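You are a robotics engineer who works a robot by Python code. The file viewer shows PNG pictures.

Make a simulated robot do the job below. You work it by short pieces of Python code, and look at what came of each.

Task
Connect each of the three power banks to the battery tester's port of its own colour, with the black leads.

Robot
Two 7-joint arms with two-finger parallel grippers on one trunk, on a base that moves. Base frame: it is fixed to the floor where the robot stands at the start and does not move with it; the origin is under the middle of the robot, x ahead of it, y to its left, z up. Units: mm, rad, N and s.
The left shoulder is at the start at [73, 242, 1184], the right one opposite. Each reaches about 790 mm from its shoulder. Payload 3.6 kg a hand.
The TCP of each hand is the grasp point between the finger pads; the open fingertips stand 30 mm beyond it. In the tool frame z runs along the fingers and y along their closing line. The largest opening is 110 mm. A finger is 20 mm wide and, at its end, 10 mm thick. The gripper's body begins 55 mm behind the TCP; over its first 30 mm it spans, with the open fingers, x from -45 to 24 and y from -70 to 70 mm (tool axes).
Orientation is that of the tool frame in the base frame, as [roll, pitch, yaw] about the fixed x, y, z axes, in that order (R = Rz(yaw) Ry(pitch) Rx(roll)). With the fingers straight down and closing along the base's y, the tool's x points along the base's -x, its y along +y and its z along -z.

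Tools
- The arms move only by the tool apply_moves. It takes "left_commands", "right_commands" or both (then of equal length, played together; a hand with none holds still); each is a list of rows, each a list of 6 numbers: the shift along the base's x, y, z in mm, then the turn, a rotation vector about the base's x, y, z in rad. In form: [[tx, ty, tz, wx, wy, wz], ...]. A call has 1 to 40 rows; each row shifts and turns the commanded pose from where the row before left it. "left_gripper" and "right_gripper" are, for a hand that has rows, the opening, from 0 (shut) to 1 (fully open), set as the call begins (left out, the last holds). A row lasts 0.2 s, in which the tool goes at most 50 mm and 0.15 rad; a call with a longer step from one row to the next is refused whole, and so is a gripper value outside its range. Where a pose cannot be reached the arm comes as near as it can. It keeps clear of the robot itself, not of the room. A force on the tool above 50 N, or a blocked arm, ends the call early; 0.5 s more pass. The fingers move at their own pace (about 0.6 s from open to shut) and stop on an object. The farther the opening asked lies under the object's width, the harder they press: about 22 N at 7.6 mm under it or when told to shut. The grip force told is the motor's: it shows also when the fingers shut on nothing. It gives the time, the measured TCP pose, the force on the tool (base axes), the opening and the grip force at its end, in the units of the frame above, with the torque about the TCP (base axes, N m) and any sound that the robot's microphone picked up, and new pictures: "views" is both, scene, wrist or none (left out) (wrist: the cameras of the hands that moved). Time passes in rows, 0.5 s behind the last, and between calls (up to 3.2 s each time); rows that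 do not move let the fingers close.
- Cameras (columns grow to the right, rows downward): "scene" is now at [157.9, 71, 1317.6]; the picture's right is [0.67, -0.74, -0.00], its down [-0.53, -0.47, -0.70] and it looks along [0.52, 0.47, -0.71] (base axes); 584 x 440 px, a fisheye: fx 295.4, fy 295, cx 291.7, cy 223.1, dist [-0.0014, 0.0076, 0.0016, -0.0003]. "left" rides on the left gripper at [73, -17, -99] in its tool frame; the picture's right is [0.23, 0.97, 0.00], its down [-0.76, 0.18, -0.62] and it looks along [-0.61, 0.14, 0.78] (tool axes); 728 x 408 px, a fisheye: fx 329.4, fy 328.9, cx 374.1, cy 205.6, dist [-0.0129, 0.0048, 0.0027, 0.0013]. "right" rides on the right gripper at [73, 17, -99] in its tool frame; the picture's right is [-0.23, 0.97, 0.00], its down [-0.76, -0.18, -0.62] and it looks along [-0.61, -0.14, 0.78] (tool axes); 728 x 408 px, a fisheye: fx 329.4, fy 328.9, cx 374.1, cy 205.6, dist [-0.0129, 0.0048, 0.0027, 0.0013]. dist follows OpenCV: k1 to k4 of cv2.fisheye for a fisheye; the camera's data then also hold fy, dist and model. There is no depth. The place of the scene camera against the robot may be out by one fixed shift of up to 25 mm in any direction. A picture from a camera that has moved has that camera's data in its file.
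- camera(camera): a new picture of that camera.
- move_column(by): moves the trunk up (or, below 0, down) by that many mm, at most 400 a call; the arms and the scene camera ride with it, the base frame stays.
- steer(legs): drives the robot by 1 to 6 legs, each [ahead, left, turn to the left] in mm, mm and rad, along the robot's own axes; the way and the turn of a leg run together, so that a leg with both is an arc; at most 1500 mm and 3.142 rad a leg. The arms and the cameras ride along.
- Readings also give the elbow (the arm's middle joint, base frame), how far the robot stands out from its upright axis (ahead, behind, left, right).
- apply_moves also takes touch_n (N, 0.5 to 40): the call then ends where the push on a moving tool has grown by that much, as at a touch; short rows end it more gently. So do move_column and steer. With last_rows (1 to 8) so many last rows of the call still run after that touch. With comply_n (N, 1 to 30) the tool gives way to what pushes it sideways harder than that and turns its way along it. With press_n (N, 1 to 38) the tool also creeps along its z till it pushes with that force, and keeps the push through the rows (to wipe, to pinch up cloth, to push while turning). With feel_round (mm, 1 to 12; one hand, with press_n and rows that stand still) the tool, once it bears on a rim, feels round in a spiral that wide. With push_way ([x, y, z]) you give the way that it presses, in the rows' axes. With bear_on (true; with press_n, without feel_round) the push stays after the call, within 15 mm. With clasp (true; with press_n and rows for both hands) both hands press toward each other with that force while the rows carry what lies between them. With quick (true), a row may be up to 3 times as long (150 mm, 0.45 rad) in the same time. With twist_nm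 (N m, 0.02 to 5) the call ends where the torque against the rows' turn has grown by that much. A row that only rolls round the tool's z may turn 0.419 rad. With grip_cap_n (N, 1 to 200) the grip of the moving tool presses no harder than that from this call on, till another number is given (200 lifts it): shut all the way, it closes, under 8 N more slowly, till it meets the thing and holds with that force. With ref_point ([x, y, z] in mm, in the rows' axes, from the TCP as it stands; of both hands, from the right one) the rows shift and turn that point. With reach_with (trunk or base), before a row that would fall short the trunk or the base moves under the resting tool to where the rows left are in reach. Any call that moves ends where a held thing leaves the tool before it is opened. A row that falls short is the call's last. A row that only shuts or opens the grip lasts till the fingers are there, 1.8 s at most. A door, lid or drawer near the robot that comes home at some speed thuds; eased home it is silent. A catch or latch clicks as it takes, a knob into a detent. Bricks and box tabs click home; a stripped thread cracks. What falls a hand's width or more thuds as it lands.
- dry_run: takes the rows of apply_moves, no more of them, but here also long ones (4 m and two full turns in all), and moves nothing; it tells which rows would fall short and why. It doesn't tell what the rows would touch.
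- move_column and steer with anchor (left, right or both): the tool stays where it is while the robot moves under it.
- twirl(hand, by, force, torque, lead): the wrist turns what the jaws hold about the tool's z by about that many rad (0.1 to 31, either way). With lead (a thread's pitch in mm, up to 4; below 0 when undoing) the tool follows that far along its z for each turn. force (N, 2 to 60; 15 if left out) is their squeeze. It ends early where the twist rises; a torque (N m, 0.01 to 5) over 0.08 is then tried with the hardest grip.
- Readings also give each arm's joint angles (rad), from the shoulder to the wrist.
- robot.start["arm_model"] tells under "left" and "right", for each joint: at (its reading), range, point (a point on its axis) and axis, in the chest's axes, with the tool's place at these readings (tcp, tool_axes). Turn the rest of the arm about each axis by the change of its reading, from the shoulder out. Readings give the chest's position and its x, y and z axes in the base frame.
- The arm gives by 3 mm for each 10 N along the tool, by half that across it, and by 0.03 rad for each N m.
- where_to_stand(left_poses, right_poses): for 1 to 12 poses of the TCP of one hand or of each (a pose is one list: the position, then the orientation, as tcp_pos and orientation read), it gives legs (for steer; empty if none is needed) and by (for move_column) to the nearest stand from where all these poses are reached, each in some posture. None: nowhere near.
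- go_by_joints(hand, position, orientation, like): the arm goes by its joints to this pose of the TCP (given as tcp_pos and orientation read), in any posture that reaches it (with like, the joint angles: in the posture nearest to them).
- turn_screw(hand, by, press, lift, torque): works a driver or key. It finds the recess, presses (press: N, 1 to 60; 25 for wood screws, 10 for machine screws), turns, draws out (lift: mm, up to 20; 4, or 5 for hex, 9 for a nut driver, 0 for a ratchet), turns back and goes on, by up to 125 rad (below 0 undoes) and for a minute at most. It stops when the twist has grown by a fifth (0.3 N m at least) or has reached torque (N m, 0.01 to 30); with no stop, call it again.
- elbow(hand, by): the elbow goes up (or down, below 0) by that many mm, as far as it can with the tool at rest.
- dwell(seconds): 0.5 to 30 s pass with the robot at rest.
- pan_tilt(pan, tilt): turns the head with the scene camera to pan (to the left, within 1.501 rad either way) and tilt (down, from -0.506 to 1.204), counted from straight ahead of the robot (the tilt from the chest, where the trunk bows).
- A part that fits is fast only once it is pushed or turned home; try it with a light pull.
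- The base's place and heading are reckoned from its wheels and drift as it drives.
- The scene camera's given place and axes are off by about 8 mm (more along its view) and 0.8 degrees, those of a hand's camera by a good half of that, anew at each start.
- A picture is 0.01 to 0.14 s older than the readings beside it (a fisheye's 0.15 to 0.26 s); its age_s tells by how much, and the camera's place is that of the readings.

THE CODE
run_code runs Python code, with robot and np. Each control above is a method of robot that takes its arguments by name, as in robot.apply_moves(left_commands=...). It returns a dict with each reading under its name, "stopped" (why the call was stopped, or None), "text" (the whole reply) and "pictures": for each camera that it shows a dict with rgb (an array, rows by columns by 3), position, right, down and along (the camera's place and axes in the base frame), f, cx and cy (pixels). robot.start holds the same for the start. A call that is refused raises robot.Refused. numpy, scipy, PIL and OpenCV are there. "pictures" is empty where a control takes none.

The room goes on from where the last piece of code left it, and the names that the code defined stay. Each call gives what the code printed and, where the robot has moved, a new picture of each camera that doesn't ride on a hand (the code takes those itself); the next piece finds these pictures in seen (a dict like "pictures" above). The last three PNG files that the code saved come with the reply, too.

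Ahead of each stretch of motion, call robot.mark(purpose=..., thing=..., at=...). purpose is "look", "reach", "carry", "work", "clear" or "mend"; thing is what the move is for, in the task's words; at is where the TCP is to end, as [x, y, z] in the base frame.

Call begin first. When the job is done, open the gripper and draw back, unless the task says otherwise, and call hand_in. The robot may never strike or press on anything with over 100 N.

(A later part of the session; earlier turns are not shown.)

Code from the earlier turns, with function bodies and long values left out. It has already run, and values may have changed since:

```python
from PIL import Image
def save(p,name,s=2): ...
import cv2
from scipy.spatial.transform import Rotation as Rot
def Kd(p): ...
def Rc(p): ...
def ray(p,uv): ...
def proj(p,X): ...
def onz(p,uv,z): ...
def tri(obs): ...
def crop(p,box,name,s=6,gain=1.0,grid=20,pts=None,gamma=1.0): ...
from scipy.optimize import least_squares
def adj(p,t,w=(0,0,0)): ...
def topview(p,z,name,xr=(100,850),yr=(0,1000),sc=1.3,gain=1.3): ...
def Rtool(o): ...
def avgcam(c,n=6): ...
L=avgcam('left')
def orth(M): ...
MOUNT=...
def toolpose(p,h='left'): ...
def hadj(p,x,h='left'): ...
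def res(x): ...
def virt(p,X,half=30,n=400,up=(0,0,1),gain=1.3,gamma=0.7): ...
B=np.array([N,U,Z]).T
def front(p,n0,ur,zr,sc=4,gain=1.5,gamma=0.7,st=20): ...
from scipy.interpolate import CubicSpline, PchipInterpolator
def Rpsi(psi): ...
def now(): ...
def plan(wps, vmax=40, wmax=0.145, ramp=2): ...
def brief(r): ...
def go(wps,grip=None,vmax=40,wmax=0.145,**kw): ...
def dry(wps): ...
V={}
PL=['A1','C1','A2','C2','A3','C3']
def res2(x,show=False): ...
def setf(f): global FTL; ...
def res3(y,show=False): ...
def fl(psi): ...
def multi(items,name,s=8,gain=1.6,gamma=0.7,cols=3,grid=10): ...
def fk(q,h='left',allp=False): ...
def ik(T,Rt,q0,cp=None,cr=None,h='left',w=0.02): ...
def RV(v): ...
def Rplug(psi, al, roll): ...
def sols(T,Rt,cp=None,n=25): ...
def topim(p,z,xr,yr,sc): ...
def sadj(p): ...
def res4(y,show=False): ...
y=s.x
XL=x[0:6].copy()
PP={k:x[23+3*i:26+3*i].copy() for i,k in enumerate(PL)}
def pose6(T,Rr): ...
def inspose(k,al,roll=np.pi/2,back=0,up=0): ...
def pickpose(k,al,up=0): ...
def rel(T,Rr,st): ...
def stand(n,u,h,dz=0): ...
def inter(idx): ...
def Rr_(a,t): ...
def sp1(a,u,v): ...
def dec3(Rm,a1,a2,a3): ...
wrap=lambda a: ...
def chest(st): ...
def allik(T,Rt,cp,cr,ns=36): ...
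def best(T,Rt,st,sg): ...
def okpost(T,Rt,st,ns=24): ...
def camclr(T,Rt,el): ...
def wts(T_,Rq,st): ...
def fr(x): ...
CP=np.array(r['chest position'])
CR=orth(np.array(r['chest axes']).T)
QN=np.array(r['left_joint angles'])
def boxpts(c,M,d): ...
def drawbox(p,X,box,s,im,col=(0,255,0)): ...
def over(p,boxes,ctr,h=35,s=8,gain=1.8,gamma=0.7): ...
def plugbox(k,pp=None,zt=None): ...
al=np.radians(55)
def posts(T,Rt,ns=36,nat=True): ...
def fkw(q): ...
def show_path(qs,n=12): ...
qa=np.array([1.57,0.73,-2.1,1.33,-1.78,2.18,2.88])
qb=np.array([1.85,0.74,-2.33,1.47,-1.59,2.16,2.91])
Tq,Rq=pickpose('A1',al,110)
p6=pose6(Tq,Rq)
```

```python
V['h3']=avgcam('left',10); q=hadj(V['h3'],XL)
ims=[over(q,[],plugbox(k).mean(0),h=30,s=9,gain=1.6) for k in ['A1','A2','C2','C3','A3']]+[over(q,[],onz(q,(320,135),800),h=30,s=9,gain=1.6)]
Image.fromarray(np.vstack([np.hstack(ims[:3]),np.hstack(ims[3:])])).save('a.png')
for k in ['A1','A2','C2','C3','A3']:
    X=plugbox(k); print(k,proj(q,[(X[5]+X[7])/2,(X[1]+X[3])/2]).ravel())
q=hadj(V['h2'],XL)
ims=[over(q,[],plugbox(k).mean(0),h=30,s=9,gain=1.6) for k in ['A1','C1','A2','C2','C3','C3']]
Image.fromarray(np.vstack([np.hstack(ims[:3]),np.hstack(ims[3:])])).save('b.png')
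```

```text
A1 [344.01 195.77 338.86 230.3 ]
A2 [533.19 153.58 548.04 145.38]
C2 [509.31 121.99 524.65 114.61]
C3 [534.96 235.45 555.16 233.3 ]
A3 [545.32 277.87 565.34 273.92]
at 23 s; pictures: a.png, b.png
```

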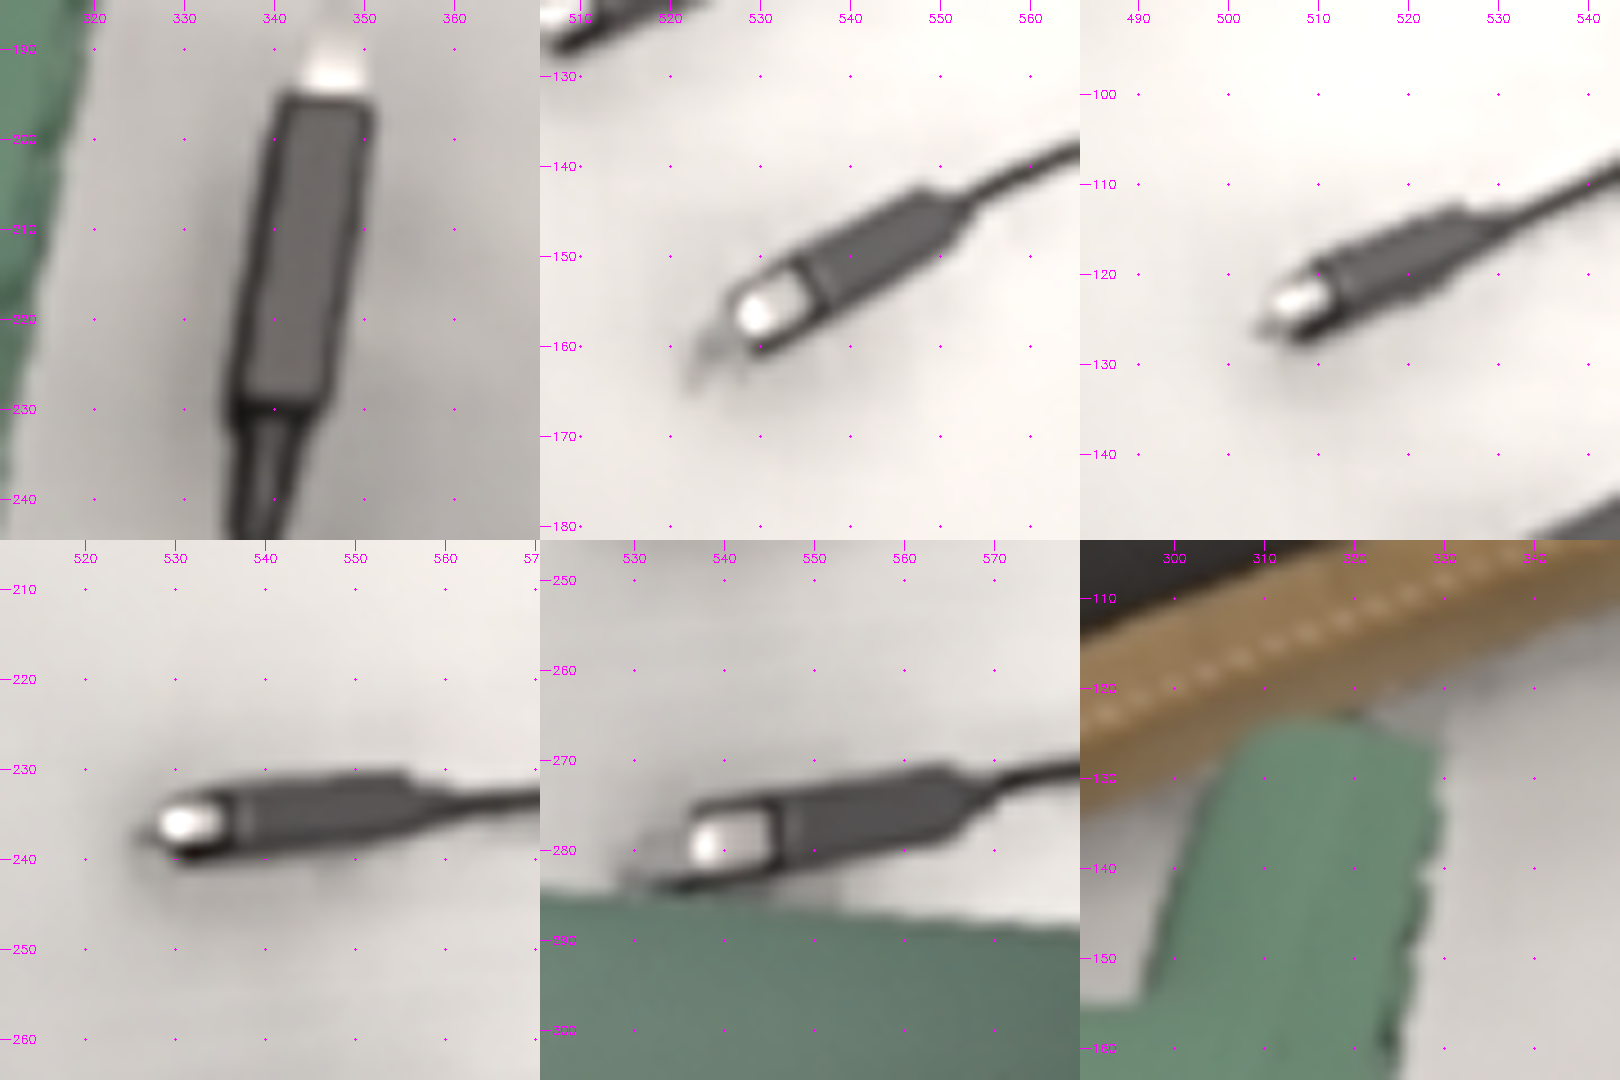

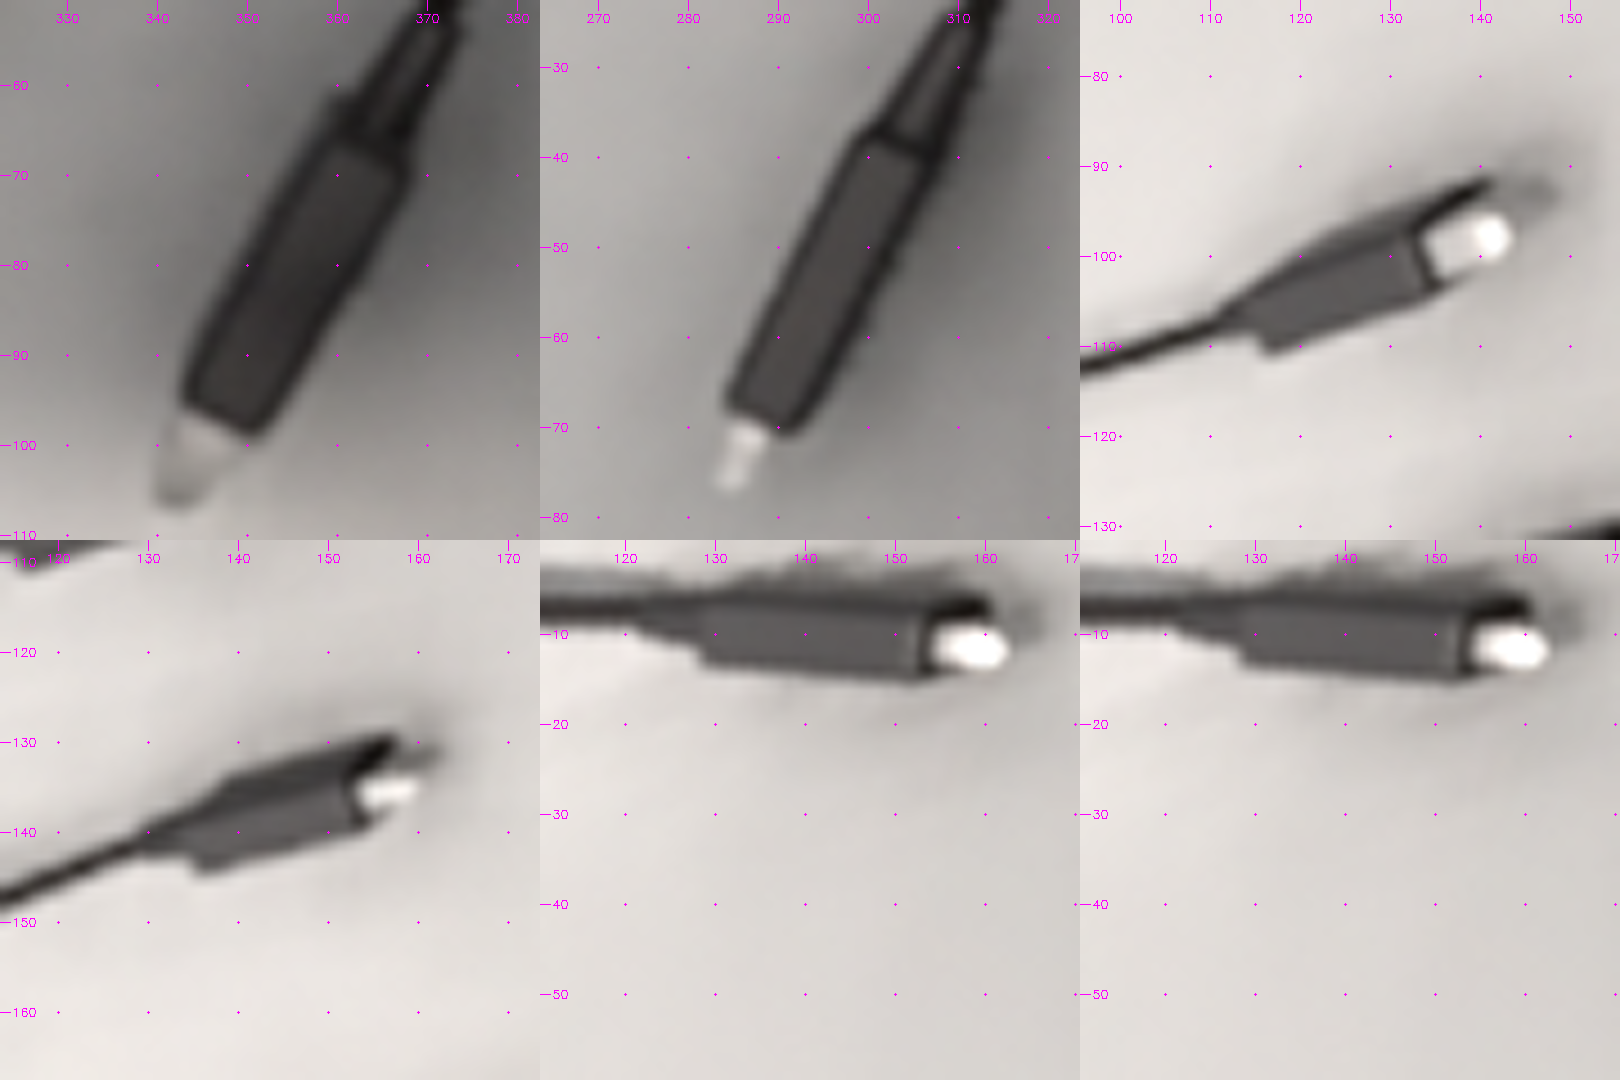

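```python
NEW={'h2':{'A1':[((1,0,1),(346.8,97.8)),((-1,0,1),(363.3,67.2)),((-1,-1,-1),(359.5,60.3))],
'C1':[((1,0,1),(287.7,69.8)),((-1,0,1),(303,37.7))],
'A2':[((1,0,1),(133.3,100.7)),((-1,-1,1),(116,111.3)),((1,1,-1),(141.3,91))],
'C2':[((1,0,1),(152.7,137)),((-1,-1,1),(135.5,145.2)),((1,1,-1),(157,129))],
'C3':[((1,0,1),(153,11.7)),((-1,-1,1),(128,13.7)),((1,1,-1),(160.7,5.7))]},
'h3':{'A1':[((1,0,1),(346,195)),((-1,0,1),(341,230))],
'A2':[((1,0,1),(535,153.2)),((-1,1,1),(547.7,141.8)),((1,-1,-1),(529.3,161.5))],
'C2':[((1,0,1),(511.3,121.5)),((-1,1,1),(526,111.8)),((1,-1,-1),(507,128.2))],
'C3':[((1,0,1),(536.2,235.5)),((-1,1,1),(556,230)),((1,-1,-1),(530,241))],
'A3':[((1,0,1),(546.2,278)),((-1,1,1),(565.7,270))]}}
def drift(d,pp):
    c=np.array([500,400]); M=RV([0,0,d[2]])[:2,:2]; return np.r_[M@(pp[:2]-c)+c+d[:2],pp[2]+d[2]]
def res5(z,show=False):
    y=z[:-6]; x=y[:-3]; zt=x[18]; dims={'A':np.r_[x[19],8,x[20]],'C':np.r_[x[21],6.5,x[22]]}; o=[]
    for vn,ob in NEW.items():
        p=hadj(V[vn],x[:6])
        for k in ob:
            i=PL.index(k); pp=z[-3:] if k=='A1' else drift(z[-6:-3],x[23+3*i:26+3*i]); d=dims[k[0]]; c=np.r_[pp[:2],zt+d[2]/2]; M=RV([0,0,pp[2]])
            o+=[(proj(p,c+M@(np.array(a)*d/2))-uv)/0.6 for a,uv in ob[k]]
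    o=np.concatenate(o)
    if show: print(o)
    return np.r_[res4(y),o]
s=least_squares(res5,np.r_[y,0,0,0,PP['A1']],x_scale='jac'); z=s.x; res5(z,True); y=z[:-6]; x=y[:-3]
sd=np.sqrt(np.diag(np.linalg.inv(s.jac.T@s.jac)))
print(z[-6:],y[-3:],x[0:3],np.degrees(x[3:6]),x[18:23],np.sqrt(np.mean(s.fun**2))); print(sd[:3],np.degrees(sd[3:6]),sd[18])
XL=x[0:6].copy(); XR=x[6:12].copy(); XS=x[12:18].copy(); PP={k:drift(z[-6:-3],x[23+3*i:26+3*i]) for i,k in enumerate(PL)}; PP['A1']=z[-3:].copy(); ZT=x[18]; print(PP,ZT)
from scipy.spatial.transform import Slerp, RotationSpline
def cur():
    return toolpose(robot.camera(camera='left')['pictures']['left'])
def plan6(wps,vmax=40,wmax=0.145,ramp=2,start=None):
    W=[start or cur()]+list(wps); Pp=np.array([w[0] for w in W]); Rs=Rot.from_matrix([w[1] for w in W])
    cost=lambda P_,R_:np.maximum(np.linalg.norm(np.diff(P_,axis=0),axis=1)/vmax,(R_[1:]*R_[:-1].inv()).magnitude()/wmax)
    t=np.r_[0,np.cumsum(np.maximum(cost(Pp,Rs),1e-3)**0.7)]; tt=np.linspace(0,t[-1],1500)
    F=PchipInterpolator(t,Pp)(tt); qs=Rs.as_quat()
    for i in range(1,len(qs)):
        if qs[i]@qs[i-1]<0: qs[i]*=-1
    G=Rot.from_quat(PchipInterpolator(t,qs)(tt))
    c=np.r_[0,np.cumsum(cost(F,G)+1e-9)]; n=1
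    while True:
        v=np.array([min(1,(i+1)/(ramp+1),(n-i)/(ramp+1)) for i in range(n)])
        if v.sum()>=c[-1]: break
        n+=1
    cs=np.clip(np.r_[0,np.cumsum(v)]/v.sum()*c[-1],0,c[-1]); Q=np.array([np.interp(cs,c,F[:,j]) for j in range(3)]).T; H=Slerp(c,G)(cs)
    return [list(map(float,np.r_[Q[i+1]-Q[i],(H[i+1]*H[i].inv()).as_rotvec()])) for i in range(n)]
LAST={}
def upd(r):
    global CP,CR,QN
    CP=np.array(r['chest position']); CR=orth(np.array(r['chest axes']).T); QN=np.array(r['left_joint angles']); LAST['r']=r
def mv(wps,grip=None,vmax=40,wmax=0.145,ramp=2,check=True,still=0,**kw):
    rows=plan6(wps,vmax,wmax,ramp)+[[0.]*6]*still
    if check:
        t=robot.dry_run(left_commands=rows)['text']
        if 'every row is in reach' not in t: print('NOT MOVED',len(rows),t); raise RuntimeError('out of reach')
    if grip is not None: kw['left_gripper']=grip/110
    r=robot.apply_moves(left_commands=rows,**kw); brief(r); upd(r)
    T,Rt=cur(); print('rows',len(rows),'err nuz',(T-wps[-1][0])@B,'rot mrad',1000*Rot.from_matrix(Rt@wps[-1][1].T).as_rotvec()@B)
    return r
def grasp(pp,al,up=0,d=14,clear=1.2):
    Rr=Rplug(pp[2],al,0); f,l=fl(pp[2])
    tip=np.r_[pp[:2],ZT+clear+10*np.sin(al)+up]+(13.5-d)*f
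    return tip-30*Rr[:,2],Rr
rows=plan6([grasp(PP['A1'],al,0,16)]); print(robot.dry_run(left_commands=rows)['text'])
```

```text
[ -0.76  -0.02  -0.1    0.25  -0.91   0.02  -0.03  -1.02  -0.42  -0.25
  -0.78  -0.65   0.98   3.25  -1.97  -1.05  -1.47  -1.04   1.19   4.51
  -1.11  -1.87  -1.02  -1.55  -1.35   2.35  -0.52  -1.21  -0.74   0.62
  -0.87   0.22   0.17   0.37   5.5    7.93  -7.85  -9.52   0.07   0.32
   1.53   4.17  -5.68  -6.33  -0.06   0.12   1.49   8.45  -3.13 -10.8
   0.34  -0.67   1.96   7.8 ]
[  0.61  -1.     0.   508.36 346.49  -3.48] [ 9.6   1.21 28.4 ] [-0.88  2.36 -0.74] [-0.67 -0.3   0.17] [781.56  26.96  14.95  26.96  11.65] 2.105603073728878
[0.41 0.2  0.52] [0.06 0.07 0.09] 0.504482756448317
{'A1': array([508.36, 346.49,  -3.48]), 'C1': array([524.95, 392.81,  -3.49]), 'A2': array([476.84, 555.38,  -1.21]), 'C2': array([438.34, 542.07,  -1.15]), 'A3': array([599.3 , 525.62,  -1.6 ]), 'C3': array([560.18, 528.22,  -1.65])} 781.5566980202352
every row is in reach
at 23 s; pictures: scene
```

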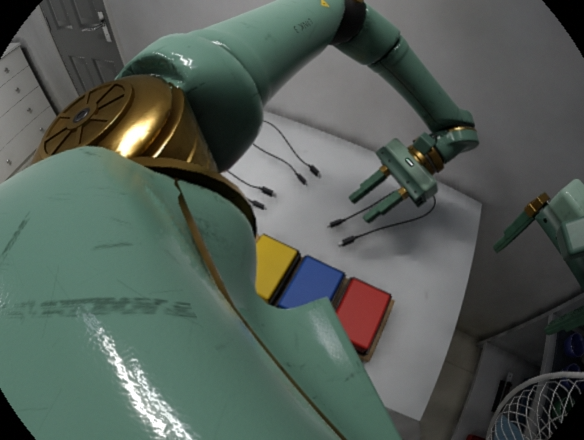

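```python
NEW['h3']={k:[((a[0],-a[1],a[2]),uv) for a,uv in v] for k,v in NEW['h3'].items()}
s=least_squares(res5,z,x_scale='jac'); z=s.x; res5(z,True); y=z[:-6]; x=y[:-3]
sd=np.sqrt(np.diag(np.linalg.inv(s.jac.T@s.jac)))
np.set_printoptions(precision=3,suppress=True)
print(z[-6:],y[-3:],x[0:3],np.degrees(x[3:6]),x[18:23],np.sqrt(np.mean(s.fun**2))); print(sd[:3],np.degrees(sd[3:6]),sd[18])
XL=x[0:6].copy(); XR=x[6:12].copy(); XS=x[12:18].copy(); PP={k:drift(z[-6:-3],x[23+3*i:26+3*i]) for i,k in enumerate(PL)}; PP['A1']=z[-3:].copy(); ZT=x[18]; print(PP,ZT)
np.set_printoptions(precision=2,suppress=True); ZBA=z.copy()
```

```text
[-0.81 -0.02 -0.25  0.45 -1.02  0.08  0.54 -0.53  0.29  0.51 -0.29  0.41
 -0.36  0.7  -0.9  -0.35 -0.74  0.29 -1.39  0.31 -0.02 -0.63 -0.74 -0.66
 -1.1  -0.13 -0.12 -0.3  -0.83  0.91 -1.    0.3  -0.04 -0.34  0.52 -0.33
 -1.42  0.93 -0.49 -0.81 -1.35 -0.13 -0.06  0.9  -0.42 -0.22 -0.36  0.08
 -1.33 -0.02 -0.06 -0.02  0.26  0.05]
[  0.233  -1.142  -0.003 508.235 346.514  -3.478] [ 9.588  1.118 28.681] [-0.926  2.67  -0.056] [-0.613 -0.348  0.189] [781.333  26.805  15.108  26.873  11.441] 0.835197967990609
[0.409 0.203 0.521] [0.059 0.069 0.094] 0.5045052383441037
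{'A1': array([508.235, 346.514,  -3.478]), 'C1': array([524.488, 392.454,  -3.496]), 'A2': array([477.34 , 555.175,  -1.301]), 'C2': array([439.156, 542.422,  -1.293]), 'A3': array([600.591, 524.73 ,  -1.718]), 'C3': array([560.389, 527.868,  -1.711])} 781.333208235957
at 23 s; pictures: none, as the robot has not moved
```

```python
robot.mark(purpose='reach',thing='wide plug of the first black lead',at=pose6(*grasp(PP['A1'],al,0,16))[:3])
r=mv([grasp(PP['A1'],al,6,16)],grip=24,vmax=30)
p=V['g1']=avgcam('left'); q=hadj(p,XL); save(p,'left.png')
Image.fromarray(over(q,[plugbox('A1')],plugbox('A1').mean(0),h=70,s=7)).save('a.png')
```

```text
{'stopped': None, 'time': 25.0, 'left_tcp_pos': [534.7, 337.8, 813.5], 'left_orientation': [-3.134, -0.96, 2.805], 'left_contact_force': [-0.9, 0.1, 0.6], 'left_moment': [-0.01, -0.03, -0.01], 'left_width': 24.3, 'left_gripper_force': 0.1, 'left_joint angles': [1.515, 0.649, -2.173, 1.185, -1.686, 2.098, 2.845], 'left_elbow': [525.0, 442.3, 1113.9]}
{"left joints allow a turn about the tool's z of": [5.76, -0.175]}
rows 6 err nuz [-0.48 -3.29 -1.09] rot mrad [-1.35  2.61  3.87]
at 25 s; pictures: scene, left.png, a.png
```

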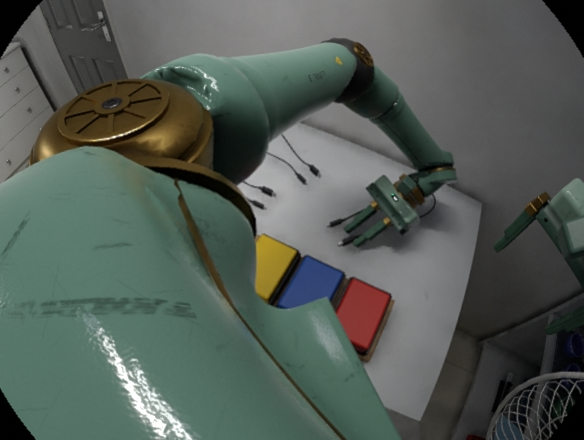

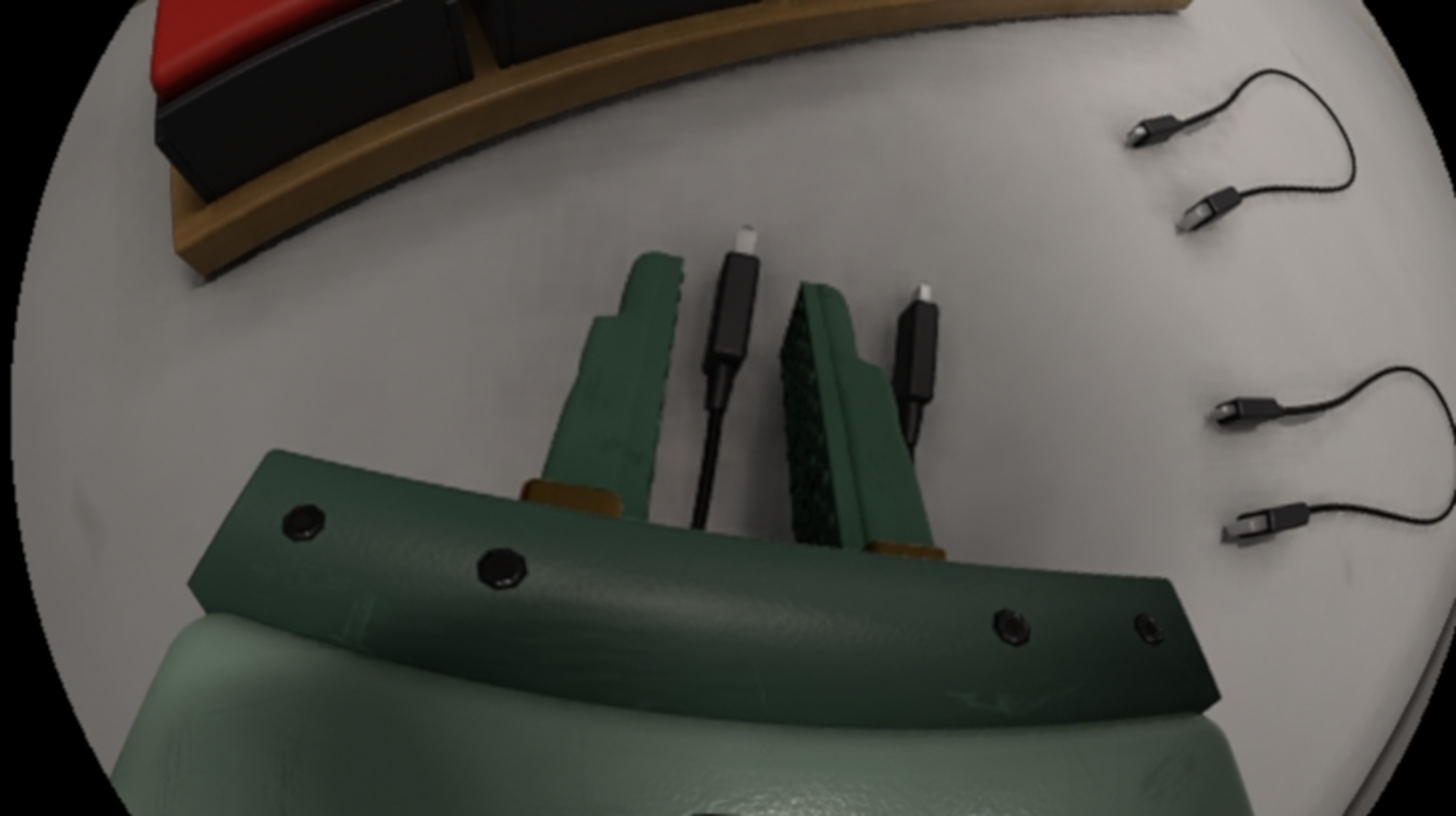

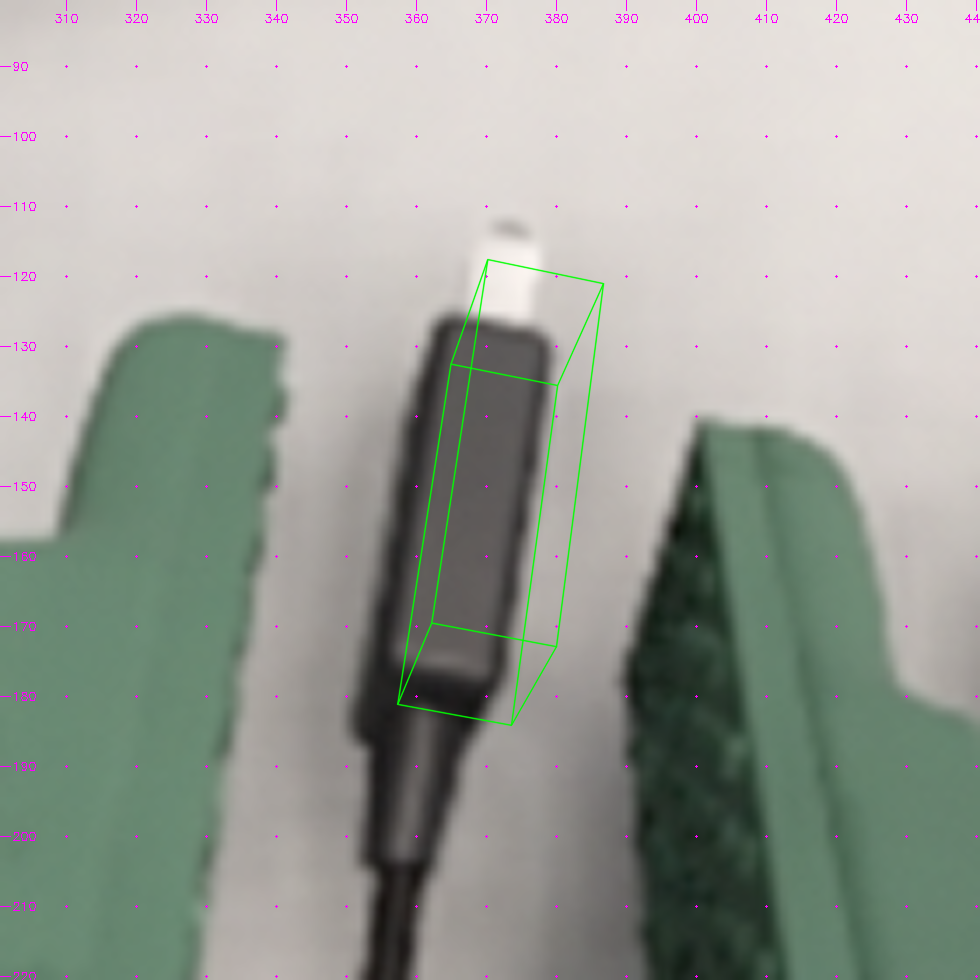

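```python
T3,R3=toolpose(V['h3']); Tg,Rg=grasp(PP['A1'],al,6,16)
CMD=[Tq+Tg-T3,Rg@R3.T@Rq]; print(Tq,T3,CMD[0],toolpose(V['g1'])[0],fkw(QN)[0],LAST['r']['left_tcp_pos'])
def at(p,T,Rt,h='left'):
    t,M=MOUNT[h]; q=dict(p); q['position']=T+Rt@t; q['right'],q['down'],q['along']=(Rt@M).T; return q
def meanpose(ps,w=None):
    return np.average([p[0] for p in ps],0,w),Rot.from_matrix([p[1] for p in ps]).mean(w).as_matrix()
RD_={'L0':([327.1,467.3,1128.6],[-3.141,-0.002,-3.14]),'h1':([510.4,354.3,879.9],[-3.142,0.002,-0.371]),'t1':([505.1,333.9,820.5],[3.14,-0.001,-0.358]),
'h2':([510.3,338.2,930.6],[-3.139,-0.009,-0.063]),'h3':([528.4,337.6,914.6],[3.139,-0.962,2.804]),'g1':([534.7,337.8,813.5],[-3.134,-0.96,2.805])}
V0=dict(V); MP={}
for k,(t,o) in RD_.items():
    c=toolpose(V0[k]); print(k,np.array(t)-c[0],1000*Rot.from_matrix(Rtool(o)@c[1].T).as_rotvec())
    ps=[c,(np.array(t),Rtool(o))]+([(Tq,Rq)]*2 if k=='h3' else [tuple(CMD)]*2 if k=='g1' else [])
    MP[k]=meanpose(ps)
q=hadj(at(V0['g1'],*MP['g1']),XL)
ims=[over(q,[],plugbox(k).mean(0),h=35,s=8,gain=1.6) for k in ['C1','A2','C2','C3','A3']]+[over(q,[plugbox('A1')],plugbox('A1').mean(0),h=35,s=8,gain=1.6)]
Image.fromarray(np.vstack([np.hstack(ims[:3]),np.hstack(ims[3:])])).save('a.png')
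```

```text
[529.37 338.61 914.83] [528.33 339.17 915.76] [534.84 337.01 813.  ] [534.24 334.28 812.84] [534.86 337.99 814.92] [534.7, 337.8, 813.5]
L0 [ 1.43  1.24 -0.4 ] [-1.63  1.8   0.82]
h1 [-0.66 -0.92 -0.22] [-2.32 -0.6   1.82]
t1 [-1.56  0.59 -0.76] [ 0.05 -1.42 -0.82]
h2 [1.16 1.63 0.28] [ 0.63 -1.48  0.02]
h3 [ 0.07 -1.57 -1.16] [0.58 2.08 1.94]
g1 [0.46 3.52 0.66] [-2.06 -0.63  2.32]
at 25 s; pictures: a.png
```

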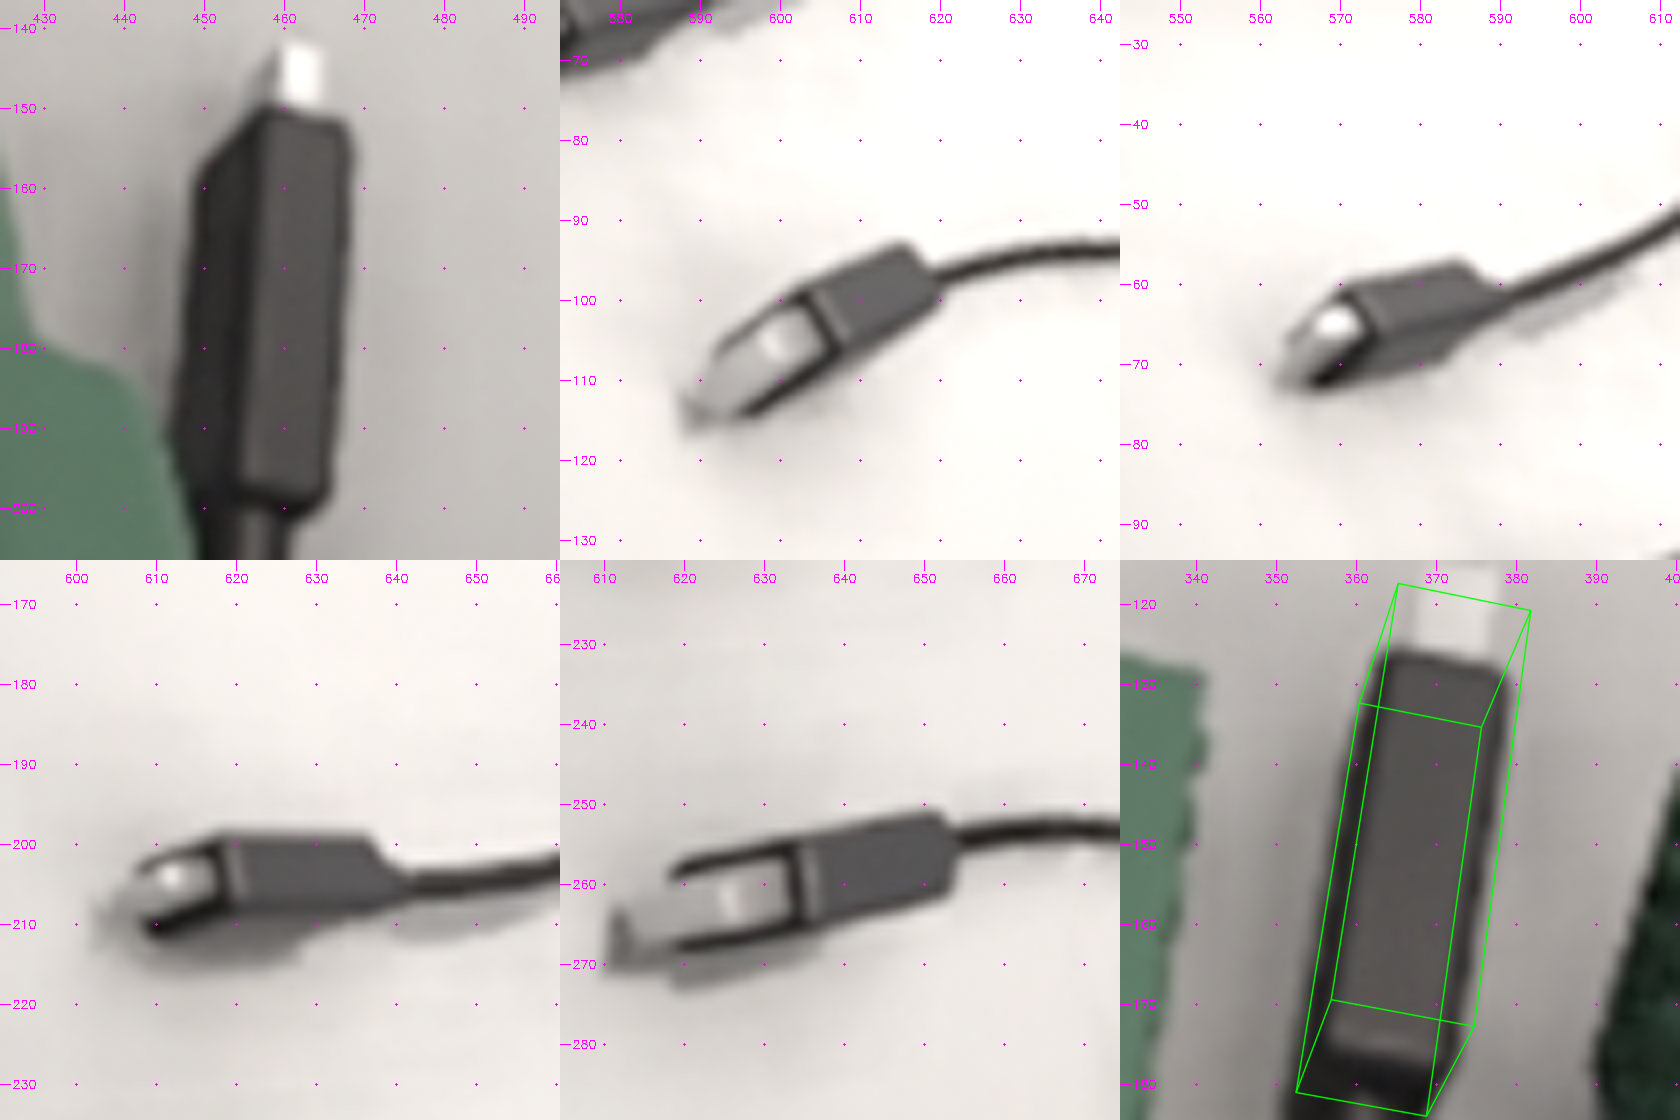

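```python
NEW['g1']={'A1':[((1,0,1),(371,126.5)),((-1,0,1),(363.7,178.7)),((-1,1,-1),(350.3,186.3))],
'C1':[((1,0,1),(462.3,150.3)),((-1,0,1),(459.7,199)),((1,1,-1),(448.7,157))],
'A2':[((1,0,1),(604.8,102)),((-1,-1,1),(616,92.3)),((1,1,-1),(595.7,115.3))],
'C2':[((1,0,1),(572.5,63.5)),((-1,-1,1),(584.7,56.5)),((1,1,-1),(566,74))],
'C3':[((1,0,1),(618,203.5)),((-1,-1,1),(636.5,198.3)),((1,1,-1),(608.5,212.3))],
'A3':[((1,0,1),(634,260)),((-1,-1,1),(652.3,250.2)),((1,1,-1),(618.3,269))]}
VK=list(MP)
def res6(w,show=False):
    e=w[len(ZBA):].reshape(-1,6)
    for k,d in zip(VK,e):
        V[k]=at(V0[k],MP[k][0]+d[:3],RV(d[3:])@MP[k][1])
    global L; L=V['L0']
    return np.r_[res5(w[:len(ZBA)],show),(e/[.6,.6,.6,.0012,.0012,.0012]).ravel()]
s=least_squares(res6,np.r_[ZBA,np.zeros(6*len(VK))],x_scale='jac'); w=s.x; res6(w,True); z=w[:len(ZBA)]; y=z[:-6]; x=y[:-3]
sd=np.sqrt(np.diag(np.linalg.inv(s.jac.T@s.jac)))
np.set_printoptions(precision=3,suppress=True)
print(z[-6:],y[-3:],x[0:3],np.degrees(x[3:6]),x[18:23],np.sqrt(np.mean(s.fun**2))); print(sd[:3],np.degrees(sd[3:6]),sd[18]); print(w[len(ZBA):].reshape(-1,6))
XL=x[0:6].copy(); XR=x[6:12].copy(); XS=x[12:18].copy(); PP={k:drift(z[-6:-3],x[23+3*i:26+3*i]) for i,k in enumerate(PL)}; PP['A1']=z[-3:].copy(); ZT=x[18]; print(PP,ZT)
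np.set_printoptions(precision=2,suppress=True); WBA=w.copy()
print(toolpose(V['g1'])[0],grasp(PP['A1'],al,0,16)[0])
```

```text
[-0.35 -0.03  0.19  0.25 -0.65  0.07  0.26  0.16  0.2   1.24  0.31  0.15
 -0.13  0.3  -0.43 -0.46  0.16  0.02 -0.75  0.07  0.62 -0.64  0.33 -0.69
 -0.23 -0.04  0.58 -0.19  0.19  0.45  0.12  0.1   0.41 -0.15  1.14  0.04
 -0.89  1.05 -0.39 -0.46 -1.17  0.24  0.24  1.05 -0.01 -0.35  0.05 -0.17
 -0.64 -0.23 -0.07  0.15  0.37  0.19 -0.11 -0.27 -0.63 -1.03  0.17  1.38
  0.37  0.07  0.58  0.17 -0.22  0.45  0.04  0.09 -1.47 -0.17 -0.62 -0.54
  0.14 -0.83  0.65 -0.3   1.45 -0.64  0.93 -0.2   0.25  0.46 -0.45 -0.5
  0.36  0.09 -1.02  0.25  0.91 -0.39]
[  0.882  -0.762  -0.005 508.347 346.622  -3.476] [ 9.583  1.047 29.878] [-1.21   2.481  1.387] [-0.709 -0.255  0.136] [778.682  26.982  15.007  27.025  11.203] 0.6652064860559171
[0.419 0.24  0.71 ] [0.082 0.081 0.1  ] 0.8441484415012501
[[-0.14  -0.036 -0.167  0.     0.    -0.   ]
 [ 0.137 -0.096 -0.261  0.    -0.     0.   ]
 [-0.021  0.223 -0.389 -0.     0.    -0.   ]
 [-0.366 -0.236 -0.212 -0.     0.    -0.001]
 [ 0.958 -0.316 -0.695 -0.001 -0.001 -0.   ]
 [-0.593  0.552  1.632  0.001  0.     0.001]]
{'A1': array([508.347, 346.622,  -3.476]), 'C1': array([524.243, 393.042,  -3.499]), 'A2': array([477.561, 555.697,  -1.307]), 'C2': array([439.238, 542.686,  -1.293]), 'A3': array([600.979, 524.713,  -1.717]), 'C3': array([560.564, 528.352,  -1.707])} 778.6816158699502
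[534.06 337.08 814.72] [533.92 337.74 805.28]
at 25 s; pictures: none, as the robot has not moved
```

```python
rows=[[0,0,-4,0,0,0],[0,0,-3,0,0,0]]+[[0,0,-1,0,0,0]]*7
r=robot.apply_moves(left_commands=rows,touch_n=2.5); brief(r); upd(r)
p=V['g2']=avgcam('left'); print(toolpose(p)[0],fkw(QN)[0])
def track(pa,pb,Xs,h=12):
    # refine pose of pb (translation, small rotation) from patches around known points seen in pa
    ga=np.asarray(pa['rgb']).mean(2).astype('float32'); gb=np.asarray(pb['rgb']).mean(2).astype('float32')
    qa,qb=hadj(pa,XL),hadj(pb,XL); ob=[]
    for X in Xs:
        ua,ub=proj(qa,X),proj(qb,X)
        A=cv2.getRectSubPix(ga,(2*h+1,2*h+1),tuple(map(float,ua))); Bm=cv2.getRectSubPix(gb,(2*h+17,2*h+17),tuple(map(float,ub)))
        c=cv2.matchTemplate(Bm,A,cv2.TM_CCOEFF_NORMED); c=cv2.resize(c,None,fx=10,fy=10,interpolation=cv2.INTER_CUBIC); j,i=np.unravel_index(c.argmax(),c.shape)
        if c.max()>0.8: ob.append((X,ub+[(i+.5)/10-.5-8,(j+.5)/10-.5-8]))
    T,Rt=toolpose(pb)
    f=lambda d: np.concatenate([(proj(hadj(at(pb,T+d[:3],RV(d[3:])@Rt),XL),X)-u)/0.4 for X,u in ob]+[d[:3]/5,d[3:]/0.001])
    s=least_squares(f,np.zeros(6),x_scale='jac'); return T+s.x[:3],RV(s.x[3:])@Rt,len(ob),s.fun
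print(track(V['g1'],at(p,toolpose(p)[0],toolpose(V['g1'])[1]),[plugbox(k).mean(0) for k in PL]))
```

```text
{'stopped': "stopped in row 5 (left hand): the force on the tool changed by as much as was asked; the commanded pose now lies on the row's line, as far along as the tool got", 'time': 26.5, 'left_tcp_pos': [534.4, 337.4, 805.1], 'left_orientation': [-3.139, -0.962, 2.808], 'left_contact_force': [-1.4, 1.0, 2.5], 'left_moment': [0.05, 0.04, 0.0], 'left_width': 24.3, 'left_gripper_force': 0.2, 'left_joint angles': [1.494, 0.635, -2.171, 1.157, -1.684, 2.089, 2.84], 'left_elbow': [525.2, 436.0, 1106.3]}
{"left joints allow a turn about the tool's z of": [5.76, -0.175], 'stopped in row 5 (left hand)': "the force on the tool changed by as much as was asked; the commanded pose now lies on the row's line, as far along as the tool got"}
[533.17 337.16 806.66] [534.43 337.71 806.98]
(array([535.31, 336.72, 802.43]), array([[-0.54,  0.32, -0.78],
       [ 0.19,  0.95,  0.26],
       [ 0.82, -0.  , -0.57]]), 6, array([-0.2 ,  0.44,  0.18,  3.87,  0.39, -1.46,  0.23, -1.3 , -0.95,
       -1.75,  0.64, -2.38,  0.43, -0.09, -0.84,  1.25,  0.3 ,  3.06]))
at 26 s; pictures: scene
```

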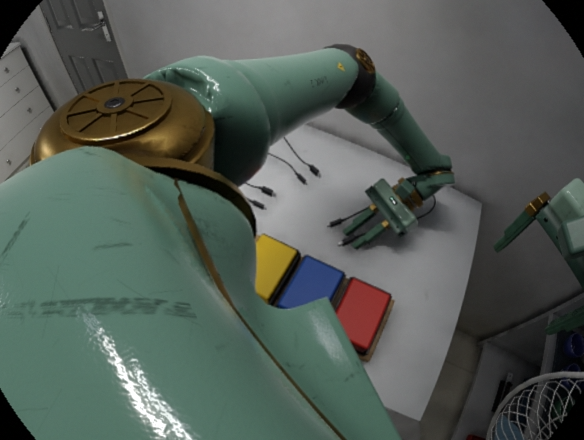

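```python
ZT=779.6
def rd(r): return np.array(r['left_tcp_pos']),Rtool(r['left_orientation'])
CMD=[np.array([534.84,337.01,805.0]),CMD[1]]
def run(rows,grip=None,check=False,**kw):
    global CMD
    if check:
        t=robot.dry_run(left_commands=rows)['text']
        if 'every row is in reach' not in t: print('NOT MOVED',len(rows),t); raise RuntimeError('out of reach')
    if grip is not None: kw['left_gripper']=grip/110
    r=robot.apply_moves(left_commands=[[float(v) for v in w] for w in rows],**kw); brief(r); upd(r)
    T,Rt=CMD
    for w in rows: T=T+w[:3]; Rt=RV(w[3:])@Rt
    c=cur(); mp=meanpose([c,rd(r)])
    if r['stopped'] or 'press_n' in kw or 'comply_n' in kw: print('CMD from readings; planned end',T@B); T,Rt=mp[0],meanpose([mp,(T,Rt)])[1] if Rot.from_matrix(mp[1]@Rt.T).magnitude()<0.01 else mp[1]
    CMD=[T,Rt]; print('rows',len(rows),'CMD nuz',T@B,'meas-cmd',(c[0]-T)@B,(rd(r)[0]-T)@B,'mrad',1000*Rot.from_matrix(mp[1]@Rt.T).as_rotvec()@B)
    return r
def mv(wps,grip=None,vmax=40,wmax=0.145,ramp=2,check=True,still=0,**kw):
    return run(plan6(wps,vmax,wmax,ramp,start=tuple(CMD))+[[0.]*6]*still,grip,check,**kw)
def snap(name,n=8):
    p=avgcam('left',n); V[name]=at(p,*meanpose([toolpose(p),rd(LAST['r']),tuple(CMD)],[1,1,3])); return hadj(V[name],XL)
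r=run([[0,0,1.3,0,0,0]])
r=run([[0]*6],grip=0)
q=snap('g3'); Image.fromarray(over(q,[plugbox('A1')],plugbox('A1').mean(0),h=60,s=8)).save('a.png')
GR=tuple(CMD)
qc=np.array([-0.55,0.79,-1.33,2.16,-1.5,-1.9,0.88])
show_path([qb,qc])
```

```text
{'stopped': None, 'time': 26.9, 'left_tcp_pos': [535.3, 336.0, 806.9], 'left_orientation': [-3.136, -0.959, 2.807], 'left_contact_force': [-0.1, -0.3, 0.2], 'left_moment': [0.01, 0.02, 0.0], 'left_width': 24.3, 'left_gripper_force': 0.0, 'left_joint angles': [1.499, 0.639, -2.169, 1.168, -1.686, 2.087, 2.845], 'left_elbow': [526.2, 435.8, 1105.3]}
{"left joints allow a turn about the tool's z of": [5.76, -0.175]}
rows 1 CMD nuz [607.15 176.08 806.3 ] meas-cmd [-2.2  -1.55  2.19] [ 0.16 -1.1   0.6 ] mrad [-0.97 -0.23  3.87]
{'stopped': None, 'time': 27.5, 'left_tcp_pos': [535.6, 336.0, 806.5], 'left_orientation': [-3.136, -0.959, 2.807], 'left_contact_force': [0.6, 0.4, -0.5], 'left_moment': [0.04, 0.0, 0.03], 'left_width': 8.0, 'left_gripper_force': 22.2, 'left_joint angles': [1.497, 0.637, -2.169, 1.162, -1.684, 2.087, 2.843], 'left_elbow': [526.9, 438.8, 1105.3]}
{'left_mean force': [0.14, -0.16, -0.06], 'right_mean force': [-0.4, -0.04, -0.04], "left joints allow a turn about the tool's z of": [5.76, -0.175]}
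rows 1 CMD nuz [607.15 176.08 806.3 ] meas-cmd [-1.86 -1.67  1.8 ] [ 0.45 -1.18  0.2 ] mrad [-1.   -0.09  4.03]
0.0 tip [584. 194. 899.] cam [ 629.  138. 1048.] wr [ 731.   90. 1025.] el [ 636.  304. 1195.] plug [-0.82  0.58 -0.  ]
0.09 tip [549. 190. 803.] cam [601. 177. 960.] wr [682.  95. 950.] el [ 633.  305. 1144.] plug [-0.63  0.76 -0.17]
0.18 tip [493. 173. 724.] cam [564. 206. 870.] wr [624. 109. 889.] el [ 623.  314. 1094.] plug [-0.47  0.78 -0.42]
0.27 tip [424. 146. 671.] cam [515. 220. 788.] wr [561. 129. 842.] el [ 604.  328. 1049.] plug [-0.4   0.62 -0.68]
0.36 tip [354. 113. 648.] cam [455. 219. 724.] wr [497. 154. 810.] el [ 578.  348. 1009.] plug [-0.38  0.33 -0.87]
0.45 tip [296.  80. 653.] cam [395. 209. 686.] wr [433. 182. 792.] el [547. 372. 978.] plug [-0.34 -0.03 -0.94]
0.55 tip [261.  54. 679.] cam [345. 196. 675.] wr [372. 211. 787.] el [511. 400. 955.] plug [-0.22 -0.38 -0.9 ]
0.64 tip [252.  43. 716.] cam [314. 193. 687.] wr [316. 239. 793.] el [473. 431. 942.] plug [ 0.02 -0.62 -0.78]
0.73 tip [266.  52. 757.] cam [301. 208. 715.] wr [266. 266. 808.] el [433. 462. 940.] plug [ 0.35 -0.69 -0.63]
0.82 tip [292.  85. 799.] cam [296. 245. 755.] wr [222. 292. 832.] el [395. 493. 949.] plug [ 0.68 -0.57 -0.46]
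0.91 tip [319. 140. 843.] cam [288. 299. 809.] wr [186. 315. 861.] el [358. 522. 968.] plug [ 0.91 -0.31 -0.26]
1.0 tip [337. 207. 894.] cam [270. 358. 875.] wr [158. 335. 894.] el [326. 548. 995.] plug [ 1.   -0.01 -0.  ]
at 28 s; pictures: scene, a.png
```

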